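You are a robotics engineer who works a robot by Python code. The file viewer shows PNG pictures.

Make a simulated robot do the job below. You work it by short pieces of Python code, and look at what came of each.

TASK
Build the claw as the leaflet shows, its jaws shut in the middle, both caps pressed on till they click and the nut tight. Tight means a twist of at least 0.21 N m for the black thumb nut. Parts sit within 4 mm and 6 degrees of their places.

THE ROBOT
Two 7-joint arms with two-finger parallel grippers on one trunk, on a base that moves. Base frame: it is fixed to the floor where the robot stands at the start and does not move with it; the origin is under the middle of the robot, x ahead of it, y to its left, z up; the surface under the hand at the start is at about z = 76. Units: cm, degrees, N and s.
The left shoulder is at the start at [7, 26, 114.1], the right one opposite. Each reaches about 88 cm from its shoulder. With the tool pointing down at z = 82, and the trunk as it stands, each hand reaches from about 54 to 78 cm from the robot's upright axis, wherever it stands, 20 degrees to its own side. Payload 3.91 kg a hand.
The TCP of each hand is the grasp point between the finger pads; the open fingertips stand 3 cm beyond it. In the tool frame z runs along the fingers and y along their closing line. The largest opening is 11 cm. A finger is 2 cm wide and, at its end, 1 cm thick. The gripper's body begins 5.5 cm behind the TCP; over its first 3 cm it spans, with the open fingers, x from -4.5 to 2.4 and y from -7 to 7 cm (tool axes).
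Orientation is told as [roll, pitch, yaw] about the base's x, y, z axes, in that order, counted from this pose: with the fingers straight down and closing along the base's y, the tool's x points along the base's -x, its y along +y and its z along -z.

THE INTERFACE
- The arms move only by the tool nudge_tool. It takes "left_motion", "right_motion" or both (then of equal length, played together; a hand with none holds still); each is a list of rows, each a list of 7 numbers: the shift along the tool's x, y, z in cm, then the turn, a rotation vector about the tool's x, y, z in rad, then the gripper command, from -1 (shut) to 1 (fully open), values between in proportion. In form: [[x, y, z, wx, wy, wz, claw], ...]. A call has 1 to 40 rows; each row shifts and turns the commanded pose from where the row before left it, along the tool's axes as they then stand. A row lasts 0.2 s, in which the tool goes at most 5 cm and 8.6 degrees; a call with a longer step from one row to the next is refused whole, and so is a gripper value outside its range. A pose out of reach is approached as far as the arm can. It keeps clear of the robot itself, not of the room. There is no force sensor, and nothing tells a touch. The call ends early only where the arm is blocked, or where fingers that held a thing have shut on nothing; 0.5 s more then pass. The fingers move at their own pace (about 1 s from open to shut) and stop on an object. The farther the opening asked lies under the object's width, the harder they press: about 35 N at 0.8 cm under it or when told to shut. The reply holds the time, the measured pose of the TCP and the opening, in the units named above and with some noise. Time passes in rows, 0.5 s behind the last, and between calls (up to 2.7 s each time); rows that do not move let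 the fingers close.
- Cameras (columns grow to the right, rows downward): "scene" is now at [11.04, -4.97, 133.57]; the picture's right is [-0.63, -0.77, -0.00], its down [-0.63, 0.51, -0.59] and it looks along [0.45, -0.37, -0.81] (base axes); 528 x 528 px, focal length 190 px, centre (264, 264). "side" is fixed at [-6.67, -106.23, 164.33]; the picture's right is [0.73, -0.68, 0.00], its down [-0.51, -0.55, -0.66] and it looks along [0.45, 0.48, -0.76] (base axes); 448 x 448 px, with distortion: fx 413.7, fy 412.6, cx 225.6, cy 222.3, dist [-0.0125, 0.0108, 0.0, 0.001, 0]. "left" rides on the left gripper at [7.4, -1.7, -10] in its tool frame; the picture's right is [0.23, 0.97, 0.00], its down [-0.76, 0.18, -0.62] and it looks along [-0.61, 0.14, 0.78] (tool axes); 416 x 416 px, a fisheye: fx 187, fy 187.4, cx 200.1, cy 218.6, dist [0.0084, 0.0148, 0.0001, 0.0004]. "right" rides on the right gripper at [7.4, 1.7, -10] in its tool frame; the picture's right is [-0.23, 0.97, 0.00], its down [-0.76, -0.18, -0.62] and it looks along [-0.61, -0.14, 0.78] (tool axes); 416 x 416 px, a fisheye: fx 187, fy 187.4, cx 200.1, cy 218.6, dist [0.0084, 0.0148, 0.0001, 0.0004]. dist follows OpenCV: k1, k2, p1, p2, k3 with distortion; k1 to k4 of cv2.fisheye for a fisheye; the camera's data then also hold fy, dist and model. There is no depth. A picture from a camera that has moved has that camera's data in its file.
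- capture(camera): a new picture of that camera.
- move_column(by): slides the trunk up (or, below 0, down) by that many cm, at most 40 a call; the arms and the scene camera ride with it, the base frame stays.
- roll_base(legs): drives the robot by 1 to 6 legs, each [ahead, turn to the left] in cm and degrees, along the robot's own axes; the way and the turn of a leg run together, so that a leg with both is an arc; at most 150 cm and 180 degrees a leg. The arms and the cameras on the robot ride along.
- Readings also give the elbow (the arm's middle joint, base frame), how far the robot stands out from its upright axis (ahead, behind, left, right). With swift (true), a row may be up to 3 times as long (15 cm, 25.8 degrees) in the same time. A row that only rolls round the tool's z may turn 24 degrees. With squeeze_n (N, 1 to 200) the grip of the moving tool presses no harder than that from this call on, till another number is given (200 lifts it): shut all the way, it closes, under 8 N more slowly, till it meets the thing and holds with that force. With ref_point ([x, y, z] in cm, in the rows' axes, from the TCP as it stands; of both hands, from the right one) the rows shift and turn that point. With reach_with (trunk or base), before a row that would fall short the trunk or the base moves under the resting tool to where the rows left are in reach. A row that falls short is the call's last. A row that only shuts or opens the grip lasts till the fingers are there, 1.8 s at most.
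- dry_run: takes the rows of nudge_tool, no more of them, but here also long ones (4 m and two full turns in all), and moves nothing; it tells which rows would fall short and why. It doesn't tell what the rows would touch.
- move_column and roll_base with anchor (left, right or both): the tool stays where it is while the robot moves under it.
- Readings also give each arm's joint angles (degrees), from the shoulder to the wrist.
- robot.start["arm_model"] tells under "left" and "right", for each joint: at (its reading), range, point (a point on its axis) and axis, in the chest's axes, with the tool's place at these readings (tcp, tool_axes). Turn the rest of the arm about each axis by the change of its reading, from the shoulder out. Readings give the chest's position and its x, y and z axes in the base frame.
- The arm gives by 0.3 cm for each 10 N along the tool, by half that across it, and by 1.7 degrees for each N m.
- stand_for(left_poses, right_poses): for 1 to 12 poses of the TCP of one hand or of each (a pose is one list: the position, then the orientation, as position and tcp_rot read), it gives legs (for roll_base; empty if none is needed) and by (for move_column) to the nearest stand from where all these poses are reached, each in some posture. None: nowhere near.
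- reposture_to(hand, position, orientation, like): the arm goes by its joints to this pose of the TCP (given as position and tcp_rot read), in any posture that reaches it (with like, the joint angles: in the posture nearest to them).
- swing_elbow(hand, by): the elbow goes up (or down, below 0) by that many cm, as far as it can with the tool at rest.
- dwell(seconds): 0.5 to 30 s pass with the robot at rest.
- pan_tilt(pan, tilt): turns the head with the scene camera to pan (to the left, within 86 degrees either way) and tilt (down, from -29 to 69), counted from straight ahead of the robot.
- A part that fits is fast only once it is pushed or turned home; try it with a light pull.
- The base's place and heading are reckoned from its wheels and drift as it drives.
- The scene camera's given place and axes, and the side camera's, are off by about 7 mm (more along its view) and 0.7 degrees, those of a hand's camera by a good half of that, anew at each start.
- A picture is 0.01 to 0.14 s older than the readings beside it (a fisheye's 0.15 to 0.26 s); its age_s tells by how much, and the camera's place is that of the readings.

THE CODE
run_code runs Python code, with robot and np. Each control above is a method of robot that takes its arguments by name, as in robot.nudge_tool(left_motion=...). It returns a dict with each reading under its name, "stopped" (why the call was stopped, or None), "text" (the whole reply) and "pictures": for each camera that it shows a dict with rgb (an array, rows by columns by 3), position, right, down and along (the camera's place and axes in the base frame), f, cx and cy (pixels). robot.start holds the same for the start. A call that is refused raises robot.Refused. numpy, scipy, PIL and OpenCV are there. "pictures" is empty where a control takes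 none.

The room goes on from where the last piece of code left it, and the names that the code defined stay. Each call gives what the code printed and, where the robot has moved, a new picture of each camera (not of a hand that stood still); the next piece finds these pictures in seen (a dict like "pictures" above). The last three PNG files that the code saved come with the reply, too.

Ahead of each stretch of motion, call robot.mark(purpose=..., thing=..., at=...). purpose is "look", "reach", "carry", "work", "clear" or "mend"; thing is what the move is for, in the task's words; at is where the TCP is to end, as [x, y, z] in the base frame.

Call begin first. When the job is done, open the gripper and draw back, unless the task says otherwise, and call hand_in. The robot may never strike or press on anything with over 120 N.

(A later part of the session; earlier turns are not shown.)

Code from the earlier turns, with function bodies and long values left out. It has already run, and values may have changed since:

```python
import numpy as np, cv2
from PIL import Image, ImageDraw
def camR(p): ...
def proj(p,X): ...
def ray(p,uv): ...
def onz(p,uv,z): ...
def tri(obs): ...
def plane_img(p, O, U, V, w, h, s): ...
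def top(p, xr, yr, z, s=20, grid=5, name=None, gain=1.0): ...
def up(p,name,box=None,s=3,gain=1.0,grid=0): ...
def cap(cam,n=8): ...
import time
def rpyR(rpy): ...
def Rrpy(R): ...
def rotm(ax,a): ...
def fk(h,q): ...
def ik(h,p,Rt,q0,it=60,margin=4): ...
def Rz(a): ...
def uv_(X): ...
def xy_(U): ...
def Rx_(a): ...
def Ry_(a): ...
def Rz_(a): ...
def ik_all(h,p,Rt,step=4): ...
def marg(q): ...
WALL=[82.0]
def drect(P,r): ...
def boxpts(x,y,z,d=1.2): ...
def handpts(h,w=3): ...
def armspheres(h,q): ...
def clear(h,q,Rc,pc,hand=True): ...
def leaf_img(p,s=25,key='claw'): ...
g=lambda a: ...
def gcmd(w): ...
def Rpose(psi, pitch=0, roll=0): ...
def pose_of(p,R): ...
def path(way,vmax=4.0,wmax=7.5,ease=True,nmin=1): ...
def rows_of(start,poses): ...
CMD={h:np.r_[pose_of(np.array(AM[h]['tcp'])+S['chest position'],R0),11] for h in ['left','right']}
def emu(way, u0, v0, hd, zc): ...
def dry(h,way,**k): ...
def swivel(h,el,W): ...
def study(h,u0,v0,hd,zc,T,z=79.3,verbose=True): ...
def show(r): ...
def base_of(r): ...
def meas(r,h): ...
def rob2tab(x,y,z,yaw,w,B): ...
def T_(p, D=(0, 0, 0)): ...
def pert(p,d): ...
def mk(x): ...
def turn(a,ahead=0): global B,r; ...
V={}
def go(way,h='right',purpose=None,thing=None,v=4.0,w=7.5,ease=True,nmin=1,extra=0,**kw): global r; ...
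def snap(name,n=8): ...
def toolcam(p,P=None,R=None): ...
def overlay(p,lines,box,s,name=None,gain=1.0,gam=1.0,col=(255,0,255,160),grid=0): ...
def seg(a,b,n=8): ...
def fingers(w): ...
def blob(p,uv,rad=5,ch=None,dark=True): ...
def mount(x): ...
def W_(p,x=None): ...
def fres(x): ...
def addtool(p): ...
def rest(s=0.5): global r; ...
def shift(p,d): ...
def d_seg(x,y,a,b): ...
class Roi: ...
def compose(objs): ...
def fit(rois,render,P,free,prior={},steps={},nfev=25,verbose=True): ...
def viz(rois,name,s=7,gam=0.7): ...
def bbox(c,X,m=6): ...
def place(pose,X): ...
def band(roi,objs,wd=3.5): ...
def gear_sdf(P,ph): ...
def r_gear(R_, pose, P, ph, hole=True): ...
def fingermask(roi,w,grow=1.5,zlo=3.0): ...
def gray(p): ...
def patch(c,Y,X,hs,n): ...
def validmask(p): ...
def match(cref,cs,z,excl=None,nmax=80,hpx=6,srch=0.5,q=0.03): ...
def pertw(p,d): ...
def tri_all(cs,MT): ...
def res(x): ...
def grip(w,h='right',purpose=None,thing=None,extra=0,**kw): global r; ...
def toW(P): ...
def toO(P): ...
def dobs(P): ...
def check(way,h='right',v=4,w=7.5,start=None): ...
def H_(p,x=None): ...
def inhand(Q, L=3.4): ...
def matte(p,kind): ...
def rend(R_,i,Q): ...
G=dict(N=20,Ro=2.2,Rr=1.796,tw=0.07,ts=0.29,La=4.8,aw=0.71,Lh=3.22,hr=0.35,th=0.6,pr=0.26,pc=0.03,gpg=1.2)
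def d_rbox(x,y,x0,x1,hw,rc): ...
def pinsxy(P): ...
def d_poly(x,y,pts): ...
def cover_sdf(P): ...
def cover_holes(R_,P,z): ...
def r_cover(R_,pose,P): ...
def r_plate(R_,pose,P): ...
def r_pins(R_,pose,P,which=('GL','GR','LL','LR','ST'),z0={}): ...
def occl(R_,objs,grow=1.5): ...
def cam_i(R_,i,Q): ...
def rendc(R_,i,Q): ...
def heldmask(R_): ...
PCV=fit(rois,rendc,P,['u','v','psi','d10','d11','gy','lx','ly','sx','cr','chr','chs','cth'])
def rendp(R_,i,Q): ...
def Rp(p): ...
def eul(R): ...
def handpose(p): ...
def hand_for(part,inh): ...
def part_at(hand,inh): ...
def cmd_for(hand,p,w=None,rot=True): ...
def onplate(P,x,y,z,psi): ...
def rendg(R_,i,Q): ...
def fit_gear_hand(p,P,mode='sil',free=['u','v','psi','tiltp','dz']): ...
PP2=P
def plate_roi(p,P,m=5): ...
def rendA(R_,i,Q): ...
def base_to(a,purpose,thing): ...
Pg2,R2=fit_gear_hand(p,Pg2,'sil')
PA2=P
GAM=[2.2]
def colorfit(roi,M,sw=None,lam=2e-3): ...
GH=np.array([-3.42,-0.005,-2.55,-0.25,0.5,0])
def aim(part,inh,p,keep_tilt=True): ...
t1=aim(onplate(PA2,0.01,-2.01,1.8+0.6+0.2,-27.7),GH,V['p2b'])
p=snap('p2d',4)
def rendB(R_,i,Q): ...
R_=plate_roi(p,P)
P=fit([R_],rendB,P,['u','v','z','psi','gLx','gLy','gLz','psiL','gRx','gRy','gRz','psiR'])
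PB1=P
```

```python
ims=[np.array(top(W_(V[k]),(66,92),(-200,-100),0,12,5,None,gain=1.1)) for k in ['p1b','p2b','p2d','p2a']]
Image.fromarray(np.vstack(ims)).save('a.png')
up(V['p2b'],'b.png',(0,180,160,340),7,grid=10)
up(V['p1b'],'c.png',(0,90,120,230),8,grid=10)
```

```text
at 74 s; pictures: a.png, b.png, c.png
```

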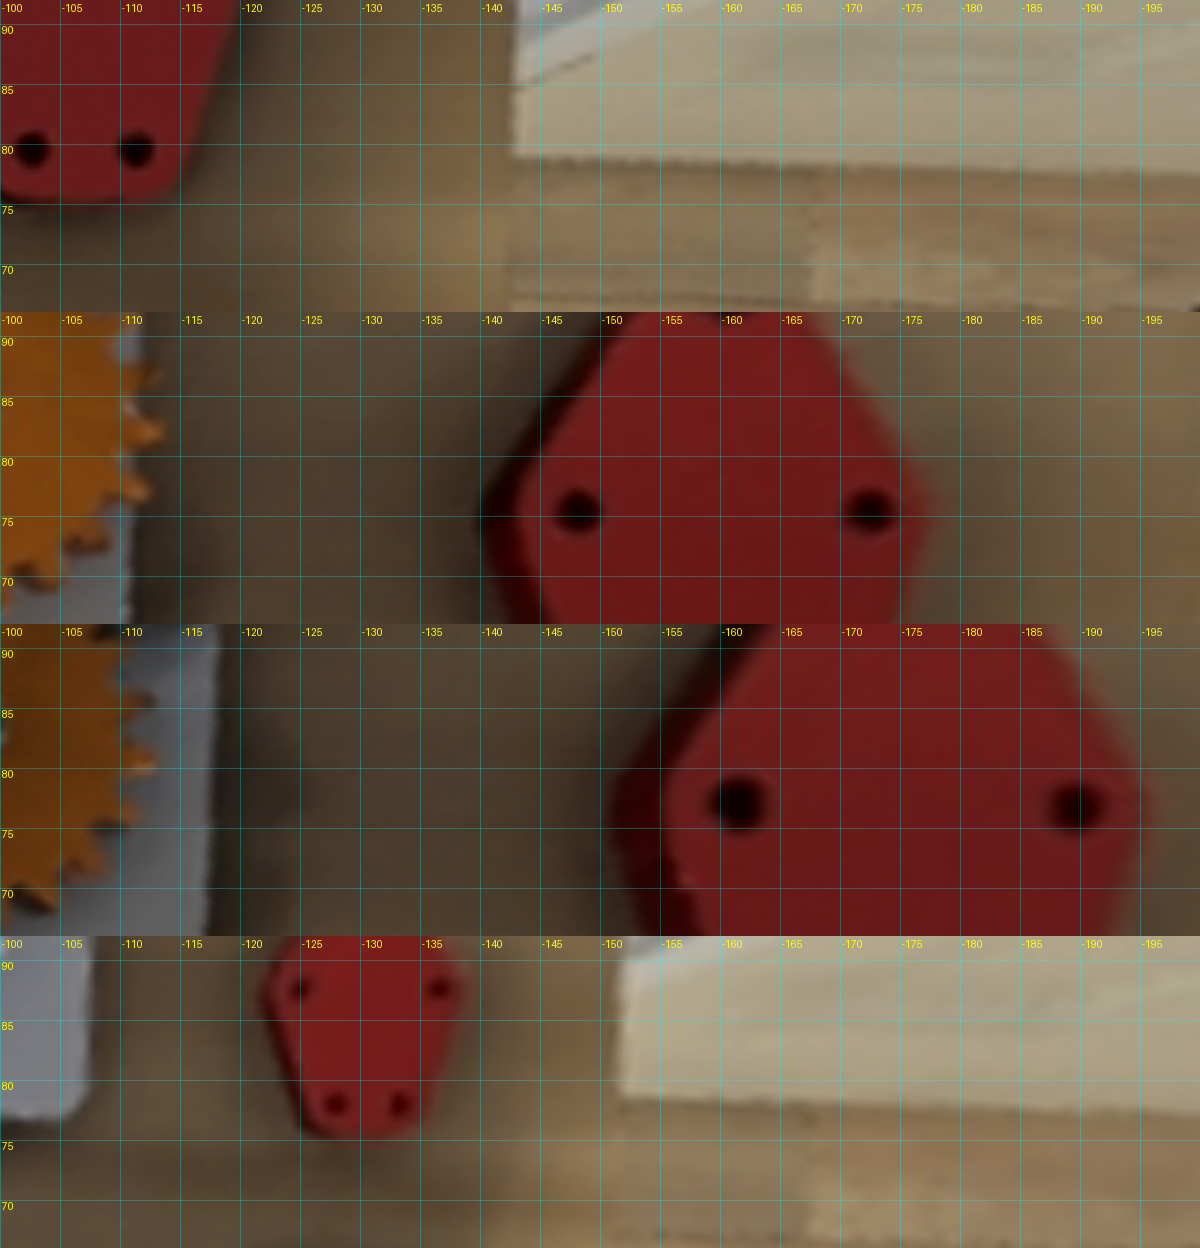

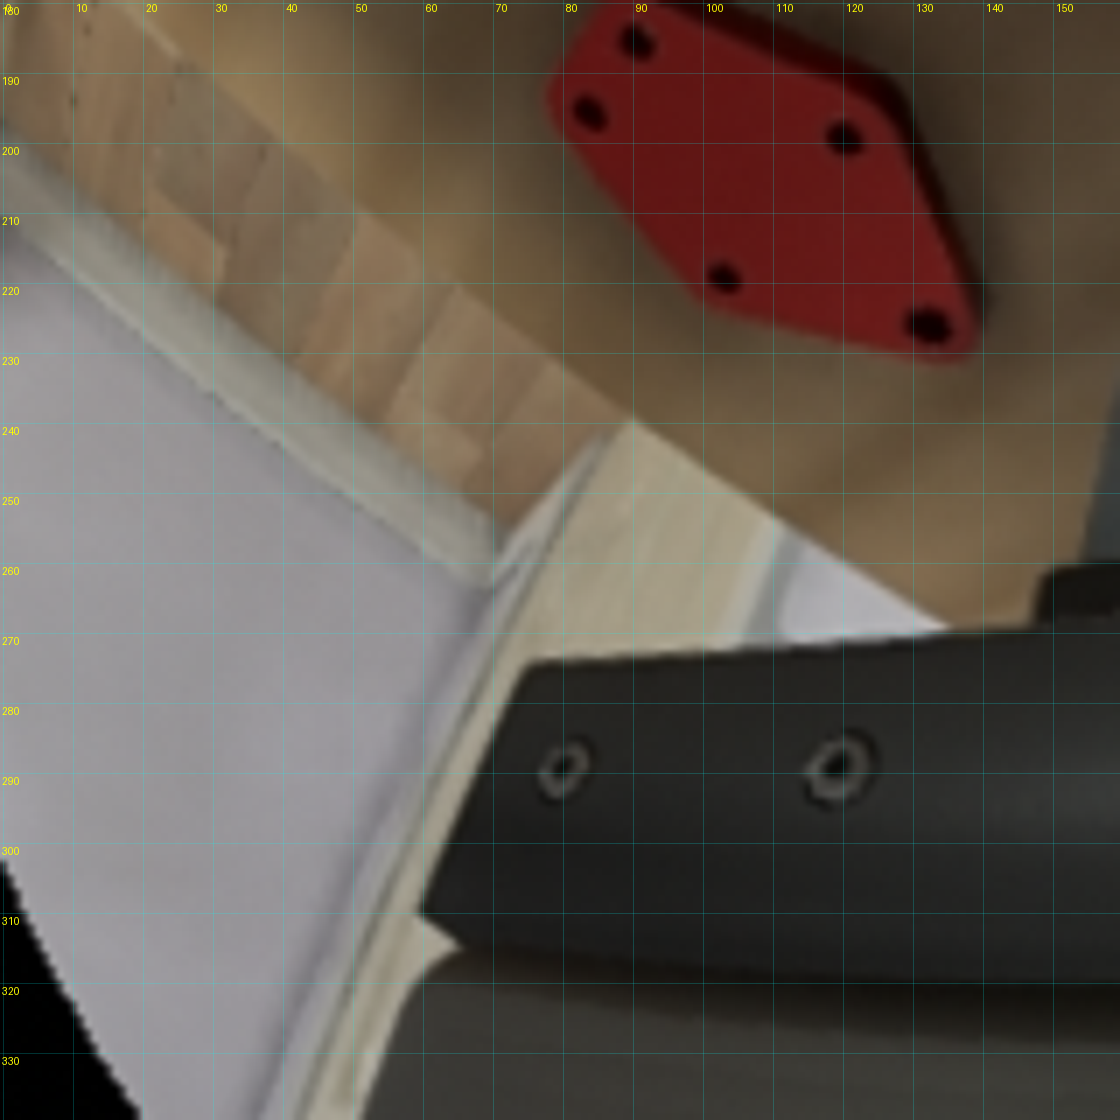

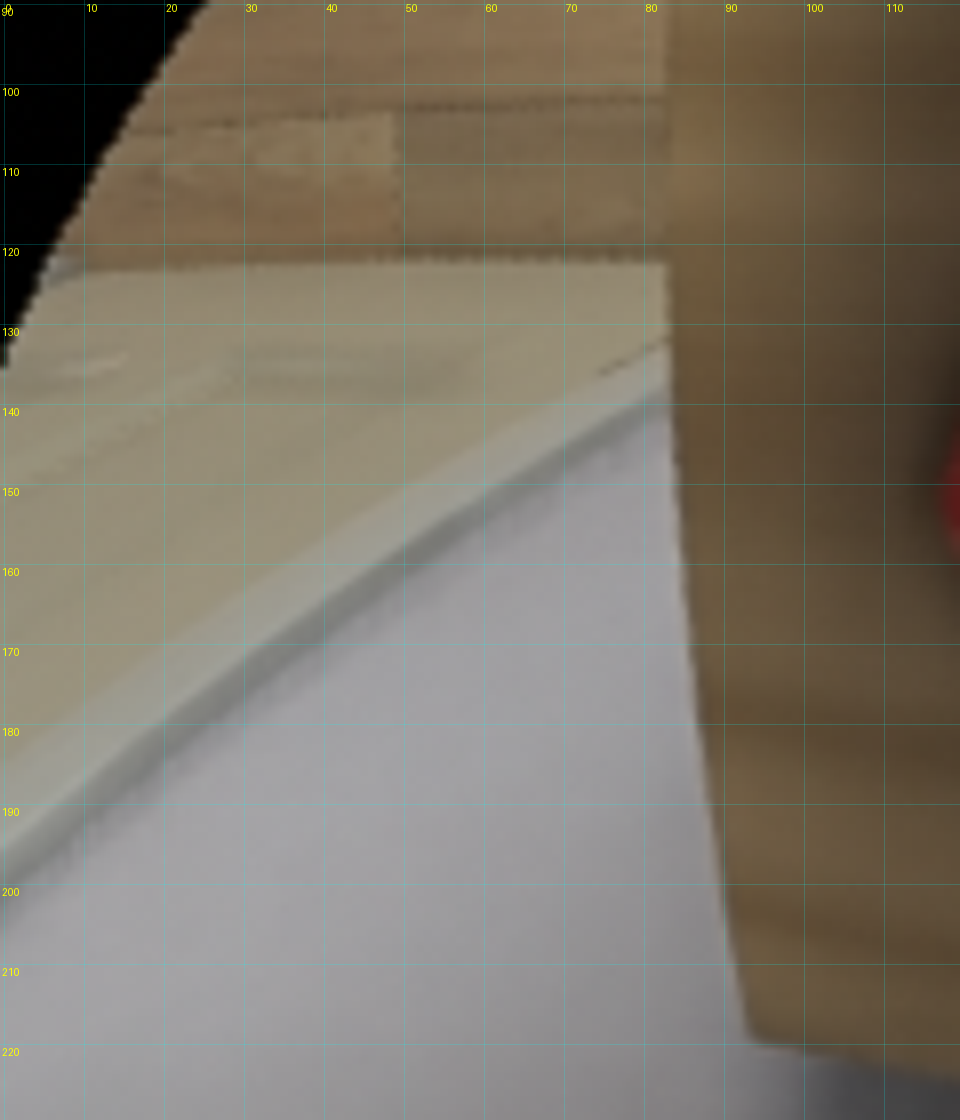

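```python
WALL[0]=80.9
go([CMD['right']+[0,0,-0.22,0,0,0,0]],purpose='carry',thing='second orange gear arm')
grip(1.75,purpose='clear',thing='second orange gear arm',extra=1)
p=snap('p2e',4); P=dict(PB1,gRz=0.6)
R_=plate_roi(p,P); R_.w=band(R_,rendB(R_,0,P),4)*fingermask(R_,1.75,2)*(R_.uv[...,1]<250)
P=fit([R_],rendB,P,['u','v','z','psi']); P=fit([R_],rendB,P,['u','v','z','psi','gLx','gLy','gLz','psiL','gRx','gRy','gRz','psiR']); viz([R_],'b.png',5); PB2=P
LK=dict(La=4.8,lw=0.71,hr=0.35,th=0.6,lpr=0.27,lpg=1.6)
def r_link(R_,pose,P,holes=(0,1,2),z0=0):
    R_.local(pose); S_,T=R_.prism(lambda x,y:d_seg(x,y,(0,0),(P['La'],0))-P['lw'],-P['th'],0,4)
    H=np.max([R_.disc((P['La']*k/3,0),P['hr'],0) for k in holes],0); Hb=np.max([R_.disc((P['La']*k/3,0),P['hr'],-P['th']) for k in holes],0)
    return [[S_,T,H,Hb],[R_.cyl((P['La'],0),P['lpr'],z0,P['lpg']),R_.disc((P['La'],0),P['lpr'],P['lpg'])]]
def rendl(R_,i,Q): R_.setcam(W_(R_.p)); return r_link(R_,(Q['u'],Q['v'],Q['z'],Q['psi']),Q)
def link_roi(p,P,c=None,m=7): return Roi(p,bbox(c or W_(p),place((P['u'],P['v'],P['z'],P['psi']),[[x,y,z] for x in(-.7,5.5) for y in(-.7,.7) for z in(-.6,0)]+[[4.8,0,2]]),m))
P=dict(LK,u=55.45,v=-88.6,z=76.6,psi=73)
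R_=link_roi(V['p1b'],P); R_.w=band(R_,rendl(R_,0,P),5); PL2=fit([R_],rendl,P,['u','v','psi']); PL2=fit([R_],rendl,PL2,['u','v','psi','La','lw','hr','lpr','lpg']); viz([R_],'a.png',12)
gp=place((PL2['u'],PL2['v'],76.6,PL2['psi']),[4.0,0,6]); tg=cmd_for(np.r_[gp,PL2['psi'],0,0],p,w=3.2); print(tg)
c0=CMD['right'].copy(); way=[c0+[0,0,2.5,0,0,0,0],[66,-78.5,85,-8,0,0,2.6],tg]
if check(way):
    go(way,purpose='reach',thing='blue link',extra=3,w=8)
    p=snap('l2a',4); up(p,'c.png',None,3,gain=1.3)
```

```text
1 rows; stopped None t 74.0 cmd [ 69.27 -76.56  79.8  -30.06   0.2   -0.08   0.  ] err [ 0.3   0.35 -0.02  0.46  0.   -0.42] w 1.31 q [79.4, 45.5, -118.2, 62.4, -54.7, 8.5, 148.8] zc 125.97
grip 1.7 None 74.8 [ 0.33  0.35 -0.04  0.46 -0.5  -0.12]
p2e cam-derived err [0.124, 0.405, -0.078, 0.474, -0.482, -0.166]
cost 2387 u=66.432(0.003) v=-72.378(0.003) z=76.605(0.007) psi=-2.081(0.050)
cost 2381 u=66.433(0.004) v=-72.379(0.004) z=76.607(0.007) psi=-2.092(0.062) gLx=0.046(0.012) gLy=0.053(0.009) gLz=0.561(0.036) psiL=26.748(0.152) gRx=0.056(0.013) gRy=-0.050(0.013) gRz=0.611(0.043) psiR=-27.237(0.191)
cost 181 u=55.439(0.030) v=-88.591(0.028) psi=72.904(0.620)
cost 176 u=55.436(0.030) v=-88.595(0.040) psi=72.907(0.602) La=4.832(0.094) lw=0.707(0.023) hr=0.324(0.031) lpr=0.300(0.075) lpg=1.470(0.672)
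[ 56.49 -85.18  82.68  72.43   0.48   0.17   3.2 ]
arm (np.float64(6.0), 'wall', [69.0, -77.0, 81.0]) hand (np.float64(4.8), 'wall', [69.0, -77.0, 81.0]) q [  95.   68. -138.   90.  -46.    2.   47.] (15, 'every row is in reach')
18 rows; stopped None t 78.5 cmd [ 56.49 -85.18  82.68  72.43   0.48   0.17   3.2 ] err [ 0.21  0.16 -0.05  0.47 -0.38  0.43] w 3.17 q [86.1, 69.7, -123.1, 88.6, -53.6, 0.0, 43.8] zc 126.06
l2a cam-derived err [0.321, -0.132, 0.017, 0.356, -0.298, 0.419]
at 79 s; pictures: scene, right, side, b.png, a.png, c.png
```

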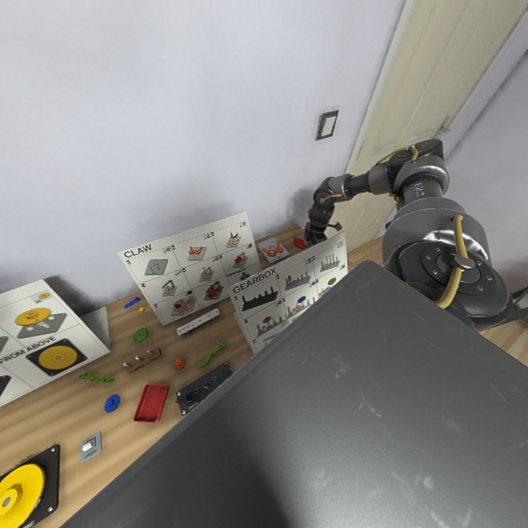

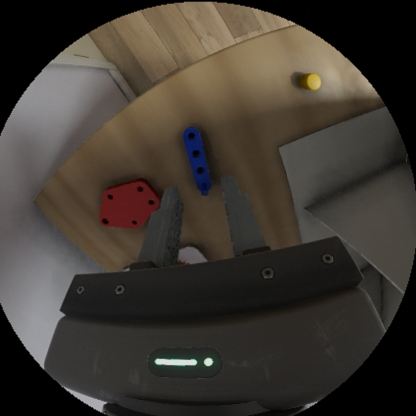

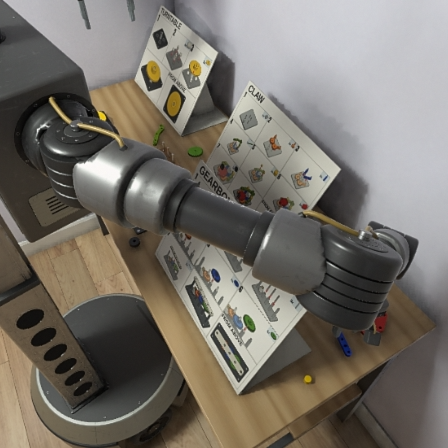

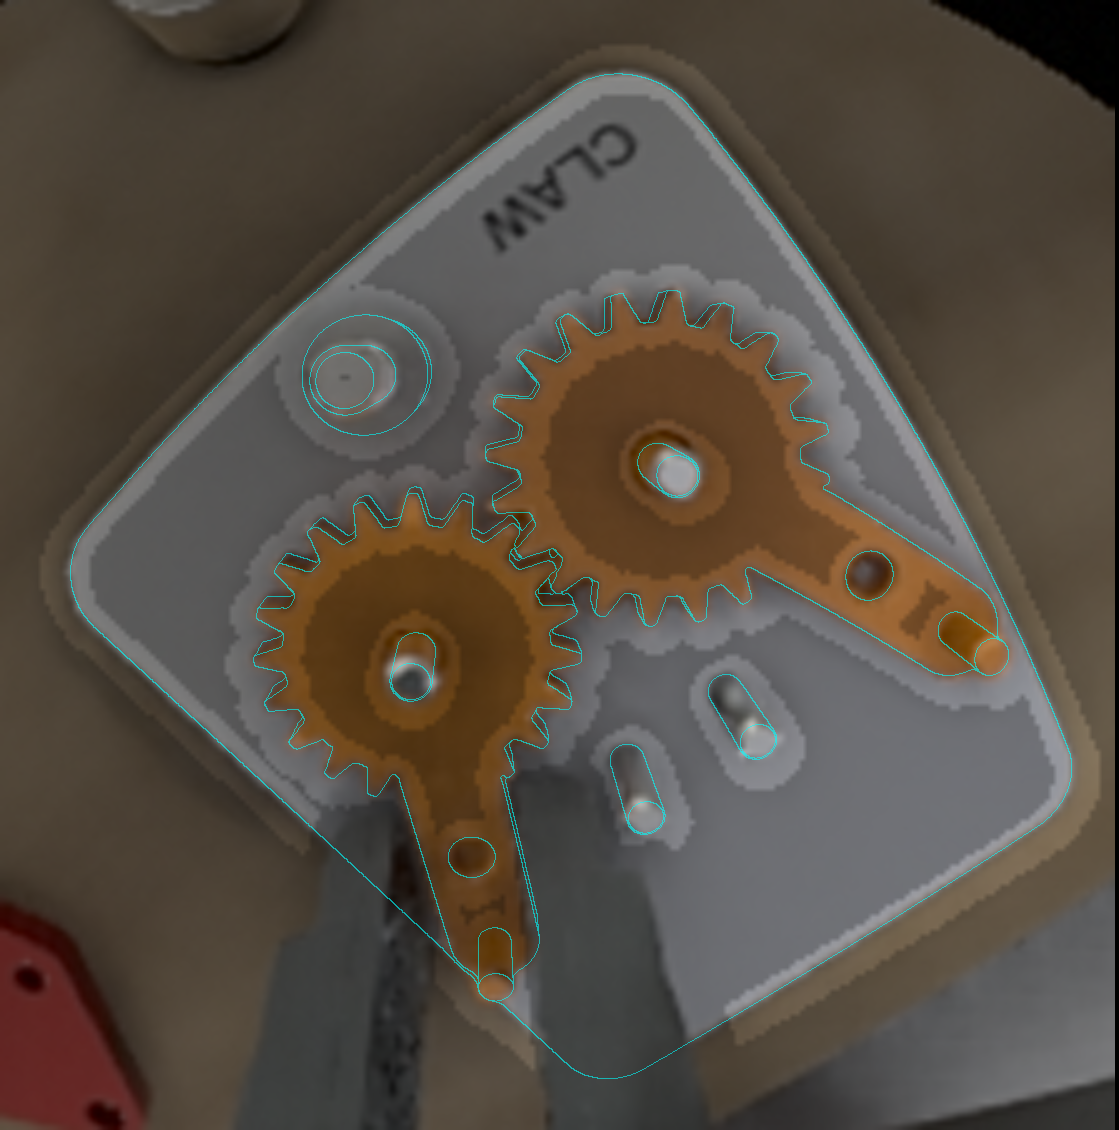

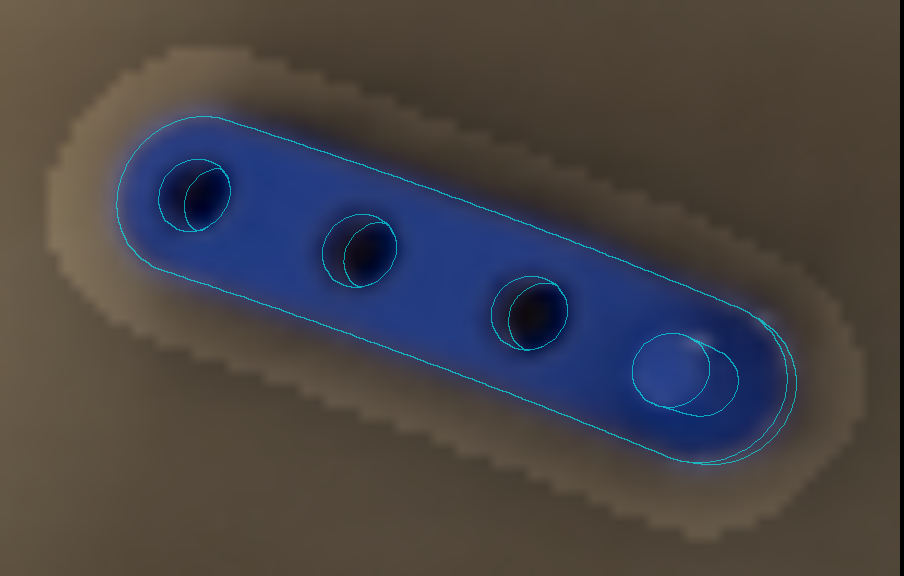

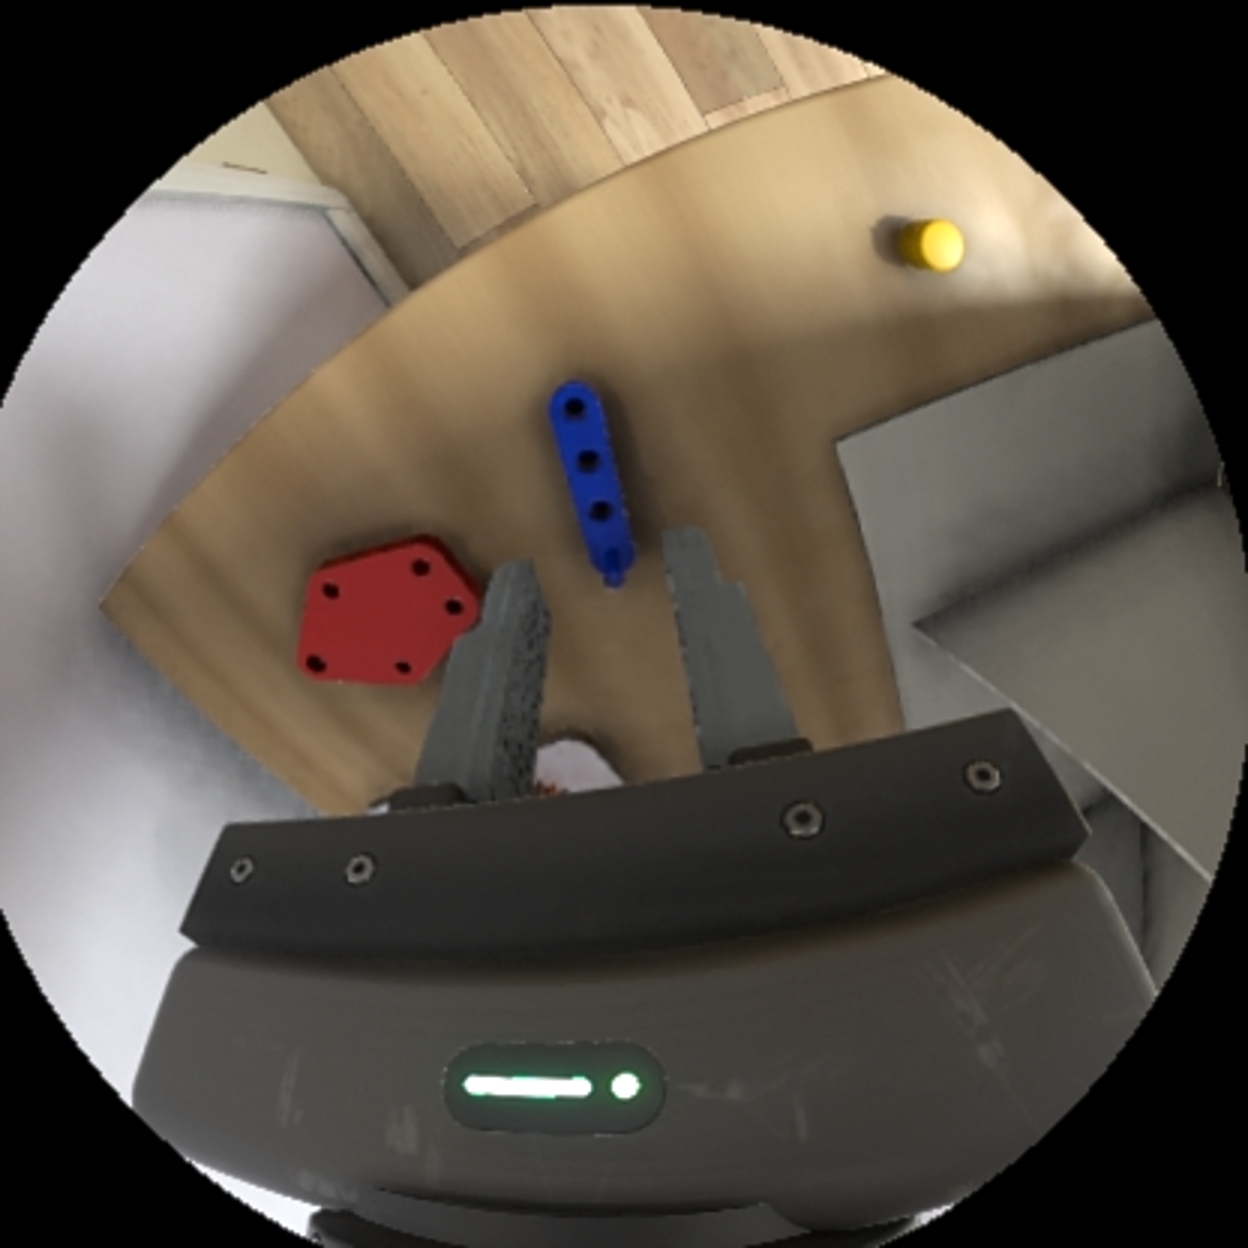

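```python
p=V['l2a']; P=dict(PL2,La=4.8,lpg=1.6,lpr=0.28,hr=0.34)
R_=link_roi(p,P); R_.w=band(R_,rendl(R_,0,P),5)*fingermask(R_,3.2); P=fit([R_],rendl,P,['u','v','psi']); P=fit([R_],rendl,P,['u','v','psi','z','lw','hr','lpr','lpg']); PL2b=P; Rl=R_
print(handpose(p))
# cover from several views, each with its own shift
keys=['l2a','p1b','p2b','p1c','p2e','p2a']; Q=dict(PCV,cth=0.6); Q.update({'d%d%d'%(i,j):0 for i in range(6) for j in range(3)}); rois=[]
for i,k in enumerate(keys):
    R_=Roi(V[k],bbox(W_(V[k]),[[x,y,76.3] for x in(61,65.5,70) for y in(-82.5,-89.5)],3)); R_.w=band(R_,rendc(R_,i,Q),4)*fingermask(R_,V[k]['w'],2)
    if k=='p1b': R_.w*=R_.uv[...,0]<156
    rois.append(R_)
fr=['d%d%d'%(i,j) for i in range(6) for j in range(3)]; pri={k:(0,0.12 if k[2]!='2' else 0.06) for k in fr}
Q=fit(rois,rendc,Q,['u','v','psi']+fr,prior=pri); Q=fit(rois,rendc,Q,['u','v','psi','gy','lx','ly','sx','cr','chr','chs','cth']+fr,prior=pri); PCV2=Q
viz([Rl]+rois[:3],'a.png',6)
up(p,'b.png',(285,62,335,102),16,grid=5)
```

```text
cost 138 u=55.617(0.023) v=-88.803(0.019) psi=72.855(0.448)
cost 125 u=55.595(0.044) v=-88.832(0.064) psi=72.790(0.448) z=76.707(0.202) lw=0.702(0.025) hr=0.323(0.021) lpr=0.290(0.037) lpg=1.399(0.133)
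[ 56.81 -85.31  82.7   72.79   0.18   0.58]
cost 1121 u=65.849(0.048) v=-85.977(0.046) psi=179.518(0.142) d00=-0.031(0.054) d01=0.326(0.049) d02=-0.108(0.043) d10=0.127(0.051) d11=0.054(0.050) d12=-0.035(0.053) d20=-0.011(0.050) d21=-0.001(0.055) d22=-0.128(0.042) d30=-0.024(0.050) d31=0.183(0.056) d32=-0.154(0.044) d40=0.156(0.049) d41=-0.109(0.055) d42=-0.049(0.034) d50=0.096(0.064) d51=0.180(0.061) d52=-0.024(0.058)
cost 665 u=65.827(0.049) v=-86.041(0.048) psi=179.525(0.139) gy=2.007(0.012) lx=3.402(0.018) ly=0.903(0.011) sx=3.096(0.022) cr=0.859(0.011) chr=0.293(0.008) chs=0.411(0.015) cth=0.744(0.019) d00=-0.072(0.056) d01=0.255(0.053) d02=0.006(0.045) d10=0.105(0.051) d11=-0.038(0.052) d12=0.019(0.054) d20=-0.045(0.050) d21=-0.036(0.056) d22=0.004(0.045) d30=-0.056(0.050) d31=0.122(0.058) d32=-0.034(0.046) d40=0.116(0.049) d41=-0.117(0.056) d42=0.117(0.039) d50=0.080(0.063) d51=0.093(0.061) d52=-0.007(0.058)
at 79 s; pictures: a.png, b.png
```

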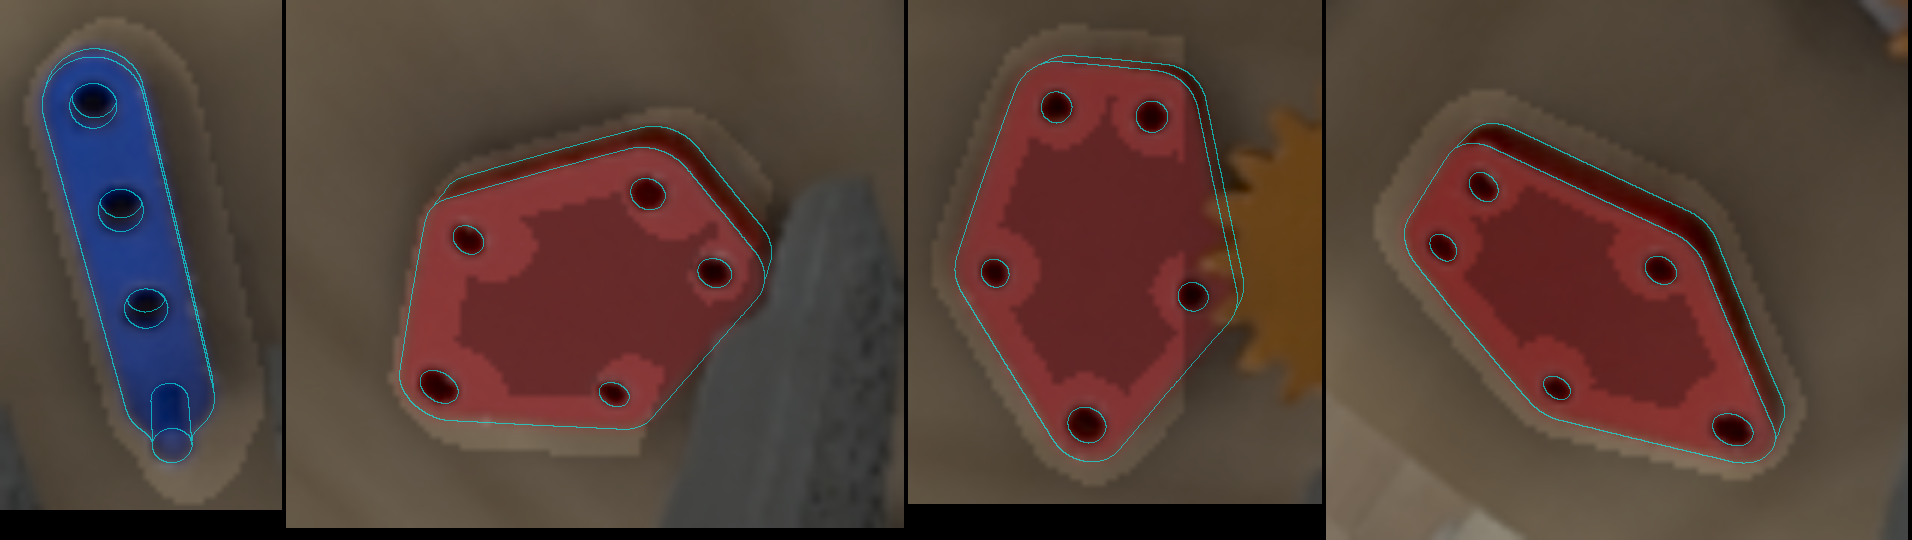

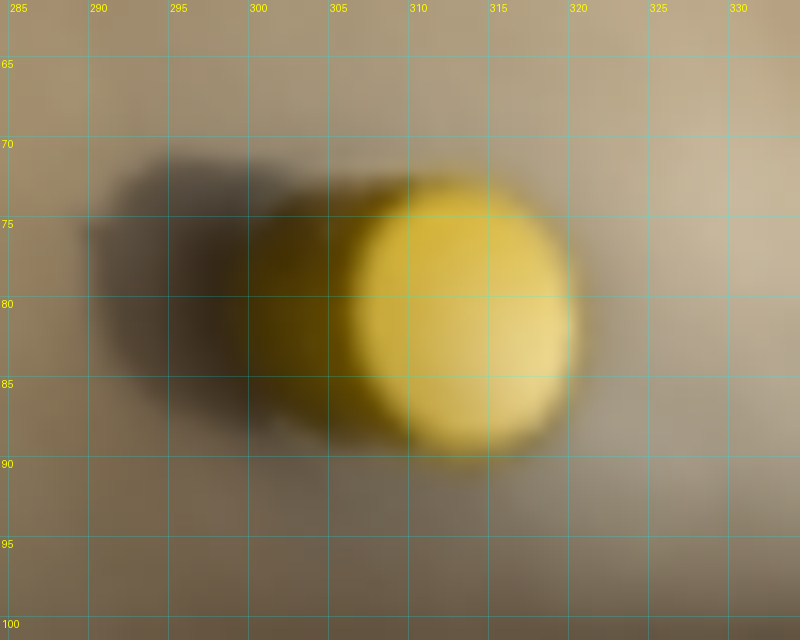

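```python
LK=dict(La=4.8,lw=0.705,hr=0.335,th=0.6,lpr=0.28,lpg=1.45)
gp=place((55.61,-88.81,76.0,72.82),[4.0,0,2.97])
tg=cmd_for(np.r_[gp,72.82,0,0],V['l2a'],w=2.2); print(tg)
go([tg],purpose='reach',thing='blue link',v=2)
grip(0,extra=2)
p=snap('l2b',4)
def rendlh(R_,i,Q):
    R_.setcam(H_(R_.p)); return r_link(R_,(Q['u'],Q['v'],Q['z'],Q['psi'],Q['tiltp'],0),Q)
def fit_link_hand(p,P,free=['u','v','psi']):
    R_=Roi(p,(168,125,220,225)); R_.w=band(R_,rendlh(R_,0,P),4)*fingermask(R_,1.3); return fit([R_],rendlh,P,free),R_
PLH,R1=fit_link_hand(p,dict(LK,u=-4,v=0,z=-2.4,psi=0,tiltp=0))
_=fit_link_hand(p,PLH,['u','v','psi','z','lpg'])
viz([R1],'a.png',9)
```

```text
[ 56.47 -84.86  78.95  72.46   0.3   -0.42   2.2 ]
4 rows; stopped None t 79.9 cmd [ 56.47 -84.86  78.95  72.46   0.3   -0.42   2.2 ] err [ 0.29  0.05  0.15  0.34 -0.4   0.32] w 2.19 q [80.0, 66.9, -122.9, 85.2, -47.6, -0.7, 43.9] zc 126.07
grip 1.32 None 81.3 [ 0.19  0.27  0.11  0.34 -0.4   0.42]
l2b cam-derived err [0.244, 0.03, 0.036, 0.236, -0.341, 0.307]
cost 116 u=-4.013(0.015) v=-0.001(0.017) psi=-0.186(0.474)
cost 108 u=-4.022(0.040) v=-0.002(0.025) psi=-0.069(0.469) z=-2.391(0.123) lpg=1.555(0.094)
at 81 s; pictures: scene, right, side, a.png
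```

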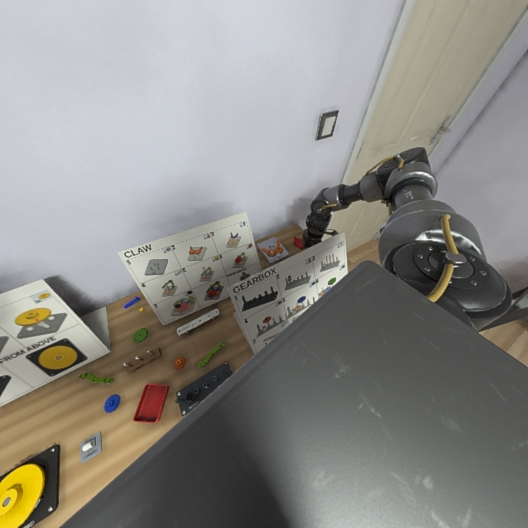

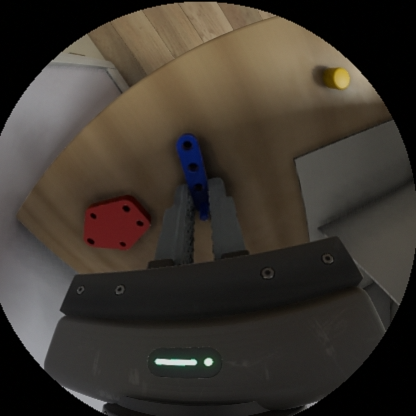

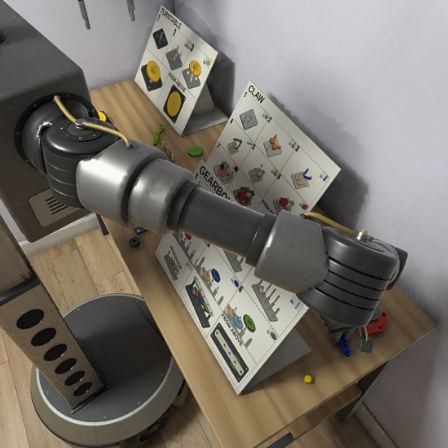

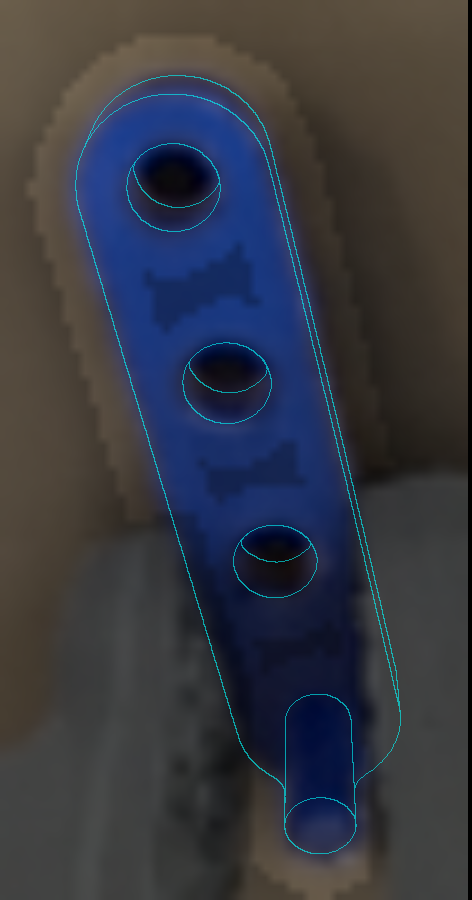

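```python
LH=np.array([PLH['u'],PLH['v'],-2.4,PLH['psi'],0,0]); LK['lpg']=1.55
PP=dict(PB2,u=66.55,v=-72.5,z=76.75,psi=-2.1,lx=3.4,gy=2.005)
tg=cmd_for(hand_for(onplate(PP,3.4,0.9,1.8+0.6+0.9,26.9),LH),V['l2b']); tg[:2]+=[0.0,-0.25]; tg[4:6]=[0.2,-0.05]; print(tg)
c0=CMD['right'].copy(); way=[c0+[0.3,0.2,3.5,-1,0,0,0],[66,-77,85.5,42,0.2,-0.2,0],tg+[-1,-0.8,1,1,0,0,0],tg]
if check(way):
    go(way,purpose='carry',thing='blue link',extra=3,v=3)
    p=snap('p3a',4); up(p,'c.png',None,3,gain=1.3)
```

```text
[ 73.37 -70.31  82.41  24.75   0.2   -0.05   0.  ]
arm (np.float64(2.1), 'wall', [73.0, -70.0, 82.0]) hand (np.float64(1.0), 'wall', [73.0, -70.0, 82.0]) q [  80.   38. -112.   56.  -62.    9.   95.] (8, 'every row is in reach')
14 rows; stopped None t 84.8 cmd [ 73.37 -70.31  82.41  24.75   0.2   -0.05   0.  ] err [ 0.1   0.23 -0.16  0.55 -0.6  -0.15] w 1.32 q [79.6, 37.2, -111.1, 55.2, -62.8, 8.1, 93.7] zc 126.1
p3a cam-derived err [-0.015, 0.208, -0.079, 0.471, -0.413, -0.014]
at 85 s; pictures: scene, right, side, c.png
```

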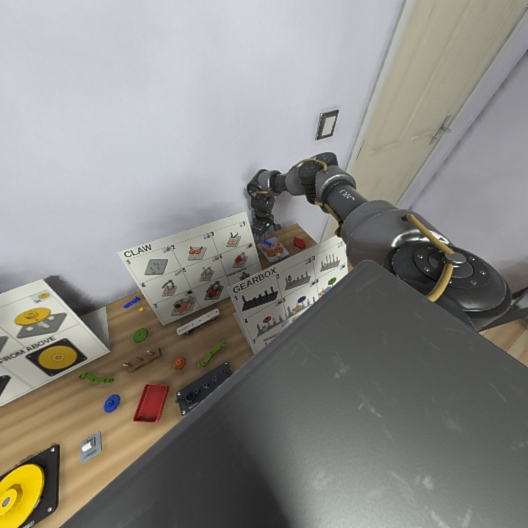

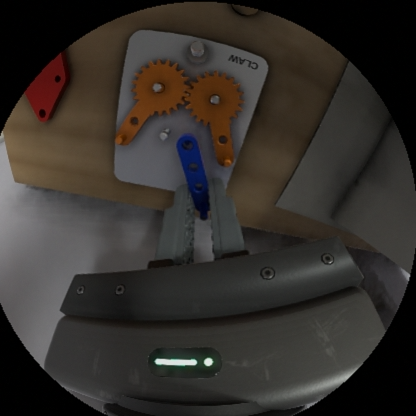

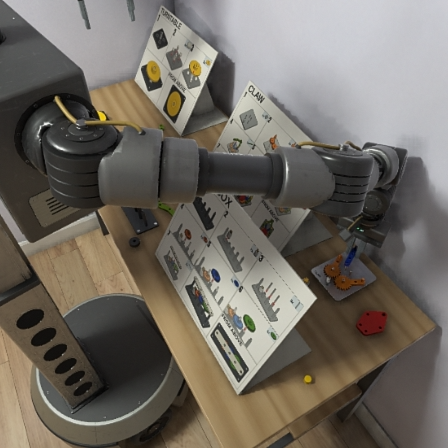

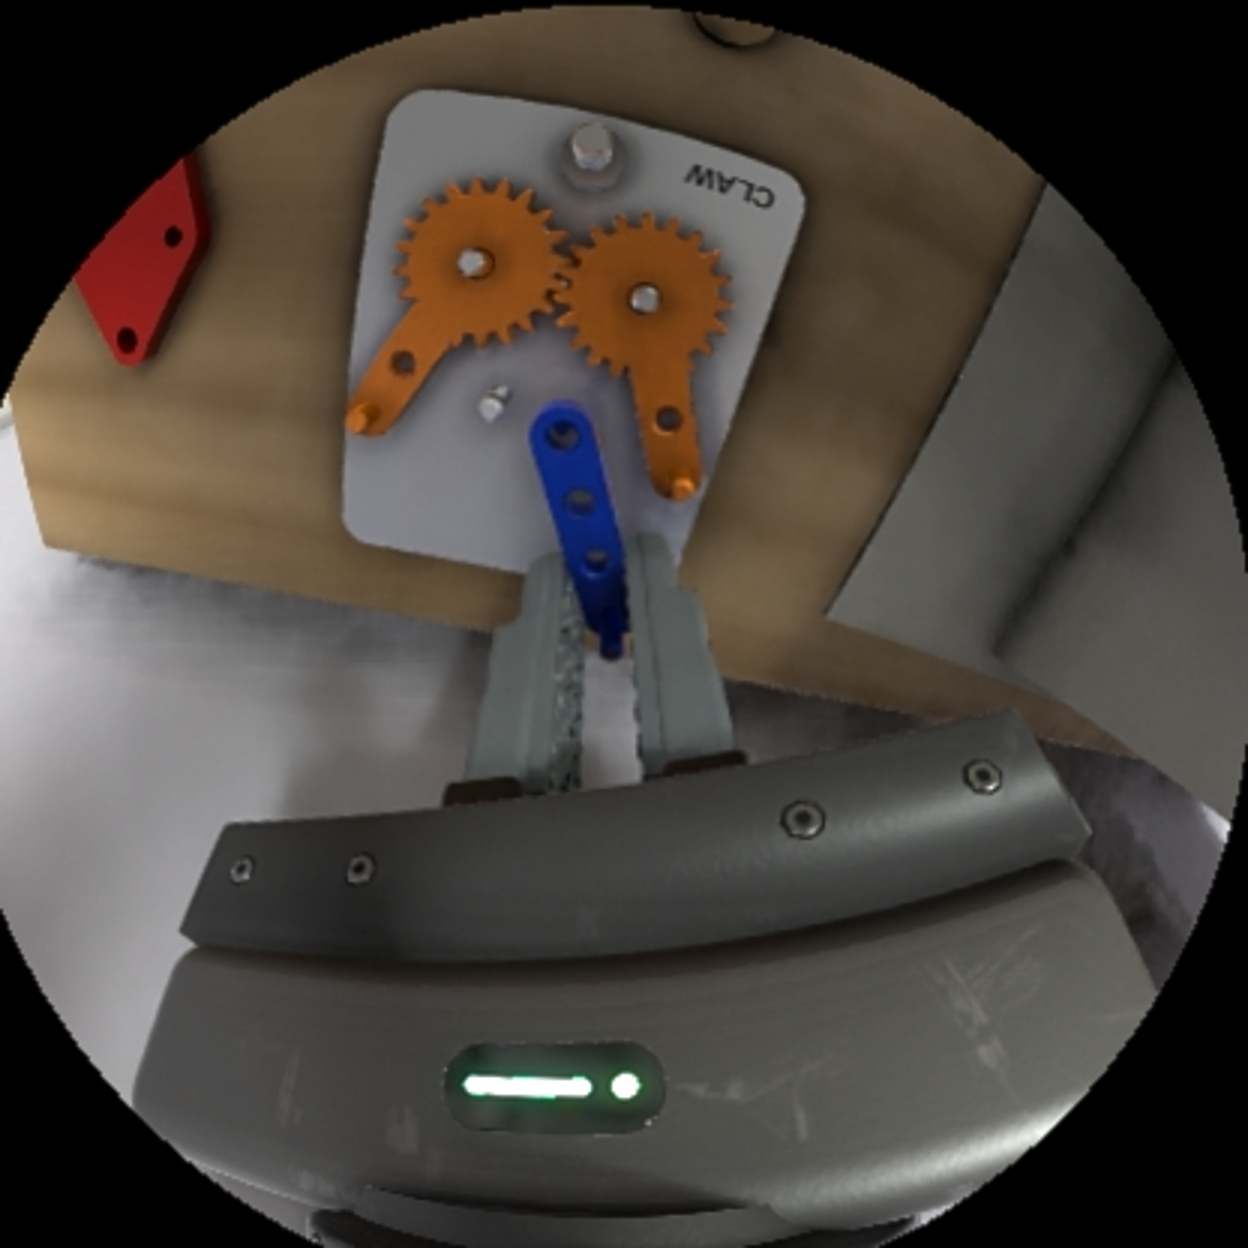

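```python
mx=lambda a,b:[np.maximum(x,y) for x,y in zip(a,b)]
def ppose(Q,i): s='' if i==0 else str(i); return dict(u=Q['u'+s],v=Q['v'+s],z=Q['z'+s],psi=Q['psi'+s],pt=Q['pt'])
def rendS(R_,i,Q):
    R_.setcam(W_(R_.p)); pp=ppose(Q,i); ps=(pp['u'],pp['v'],pp['z'],pp['psi']); o=r_plate(R_,ps,Q); z0={}; pegs=[]
    GG=dict(G,**{k[2:]:v for k,v in Q.items() if k.startswith('G_')}); LL=dict(LK,**{k[2:]:v for k,v in Q.items() if k.startswith('L_')})
    gs=[r_gear(R_,onplate(pp,Q['g%sx'%s],sg*2+Q['g%sy'%s],Q['g%sz'%s],Q['psi'+s]),GG,4.5,False) for s,sg in(('L',1),('R',-1)) if 'g'+s in R_.parts]
    ls=[r_link(R_,onplate(pp,3.4+Q['l%sx'%s],sg*0.9+Q['l%sy'%s],Q['l%sz'%s],Q['psil'+s]),LL,(1,2)) for s,sg in(('L',1),('R',-1)) if 'l'+s in R_.parts]
    for grp in(gs,ls):
        if grp: o.append(mx(grp[0][0],grp[-1][0])); pegs.append(mx(grp[0][1],grp[-1][1]))
    for k in R_.parts: z0[k.upper()]=0.6
    return o+pegs+r_pins(R_,ps,Q,z0=z0)
def mkroi(p,P,parts,held=None,i=0,rend=None):
    R_=plate_roi(p,ppose(P,i)); R_.parts=parts; w=band(R_,(rend or rendS)(R_,i,P),4)*fingermask(R_,p['w'],2)*(R_.uv[...,1]<250)*(np.hypot(R_.uv[...,0]-200,R_.uv[...,1]-218)<212)
    if held: R_.setcam(H_(p)); w=w*occl(R_,held(R_),2)
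    R_.w=w; return R_
p=V['p3a']; Q,R1=fit_link_hand(p,dict(PLH,lpg=1.55)); print(LH)
P=dict(PP,gLz=0.6,gRz=0.6,u1=PB2['u'],v1=PB2['v'],z1=PB2['z'],psi1=PB2['psi'],u2=PP2['u'],v2=PP2['v'],z2=76.8,psi2=PP2['psi'],u3=66.3,v3=-72.45,z3=76.78,psi3=-1.6)
hl=lambda R_:r_link(R_,LH,LK)
R_=mkroi(p,P,['gL','gR'],hl); P=fit([R_],rendS,P,['u','v','z','psi'])
hg=lambda R_:r_gear(R_,np.array([-3.34,-0.03,-3.25,0.4,8.3,0]),G,4.5)
rois=[mkroi(p,P,['gL','gR'],hl),mkroi(V['p2e'],P,['gL','gR'],None,1),mkroi(V['p1c'],P,[],hg,2),mkroi(V['p1b'],P,[],hg,3)]
t=time.time()
P=fit(rois,rendS,P,[a+s for s in['','1','2','3'] for a in['u','v','z','psi']]+['x0','x1','hw','pinh','pinr','sth','str','boh','gLx','gLy','gRx','gRy','psiL','psiR','G_La','G_Lh','G_gpg','G_pr'],nfev=6); print(time.time()-t); PC1=P
viz([rois[0],R1],'a.png',6)
print('link',part_at(handpose(p),LH),'pin',onplate(P,3.4,0.9,P['pinh'],26.9))
```

```text
cost 141 u=-4.027(0.014) v=0.006(0.012) psi=0.007(0.249)
[-4.01 -0.   -2.4  -0.19  0.    0.  ]
cost 2233 u=66.419(0.004) v=-72.634(0.004) z=76.717(0.010) psi=-2.265(0.063)
Traceback (most recent call last):
  File "code59", line 24, in <module>
    P=fit(rois,rendS,P,[a+s for s in['','1','2','3'] for a in['u','v','z','psi']]+['x0','x1','hw','pinh','pinr','sth','str','boh','gLx','gLy','gRx','gRy','psiL','psiR','G_La','G_Lh','G_gpg','G_pr'],nfev=6); print(time.time()-t); PC1=P
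KeyError: 'G_La'
at 85 s; pictures: none, as the robot has not moved
```

```python
P.update(G_La=4.8,G_Lh=3.22,G_gpg=1.2,G_pr=0.26)
t=time.time()
P=fit(rois,rendS,P,[a+s for s in['','1','2','3'] for a in['u','v','z','psi']]+['x0','x1','hw','pinh','pinr','sth','str','boh','gLx','gLy','gRx','gRy','psiL','psiR','G_La','G_Lh','G_gpg','G_pr'],nfev=5); print(time.time()-t); PC1=P
viz([rois[0],R1],'a.png',6)
print('link',part_at(handpose(p),LH),'pin',onplate(P,3.4,0.9,P['pinh'],26.9))
```

```text
cost 5586 u=66.418(0.009) v=-72.637(0.004) z=76.628(0.029) psi=-2.175(0.070) u1=66.444(0.008) v1=-72.388(0.004) z1=76.538(0.024) psi1=-2.063(0.057) u2=66.507(0.010) v2=-72.532(0.007) z2=76.705(0.033) psi2=-1.554(0.091) u3=66.343(0.019) v3=-72.386(0.025) z3=76.610(0.051) psi3=-1.573(0.137) x0=-4.411(0.010) x1=8.835(0.021) hw=5.317(0.010) pinh=1.814(0.030) pinr=0.276(0.006) sth=2.807(0.071) str=0.392(0.011) boh=1.120(0.099) gLx=0.024(0.010) gLy=0.063(0.008) gRx=0.036(0.010) gRy=-0.066(0.007) psiL=26.592(0.123) psiR=-27.589(0.126) G_La=4.881(0.027) G_Lh=3.238(0.016) G_gpg=1.123(0.047) G_pr=0.296(0.014)
65.41147589683533
link [ 69.72 -71.82  79.95  25.04  -0.21  -0.06] pin [ 69.85 -71.87  78.44  24.73   0.     0.  ]
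at 85 s; pictures: a.png
```

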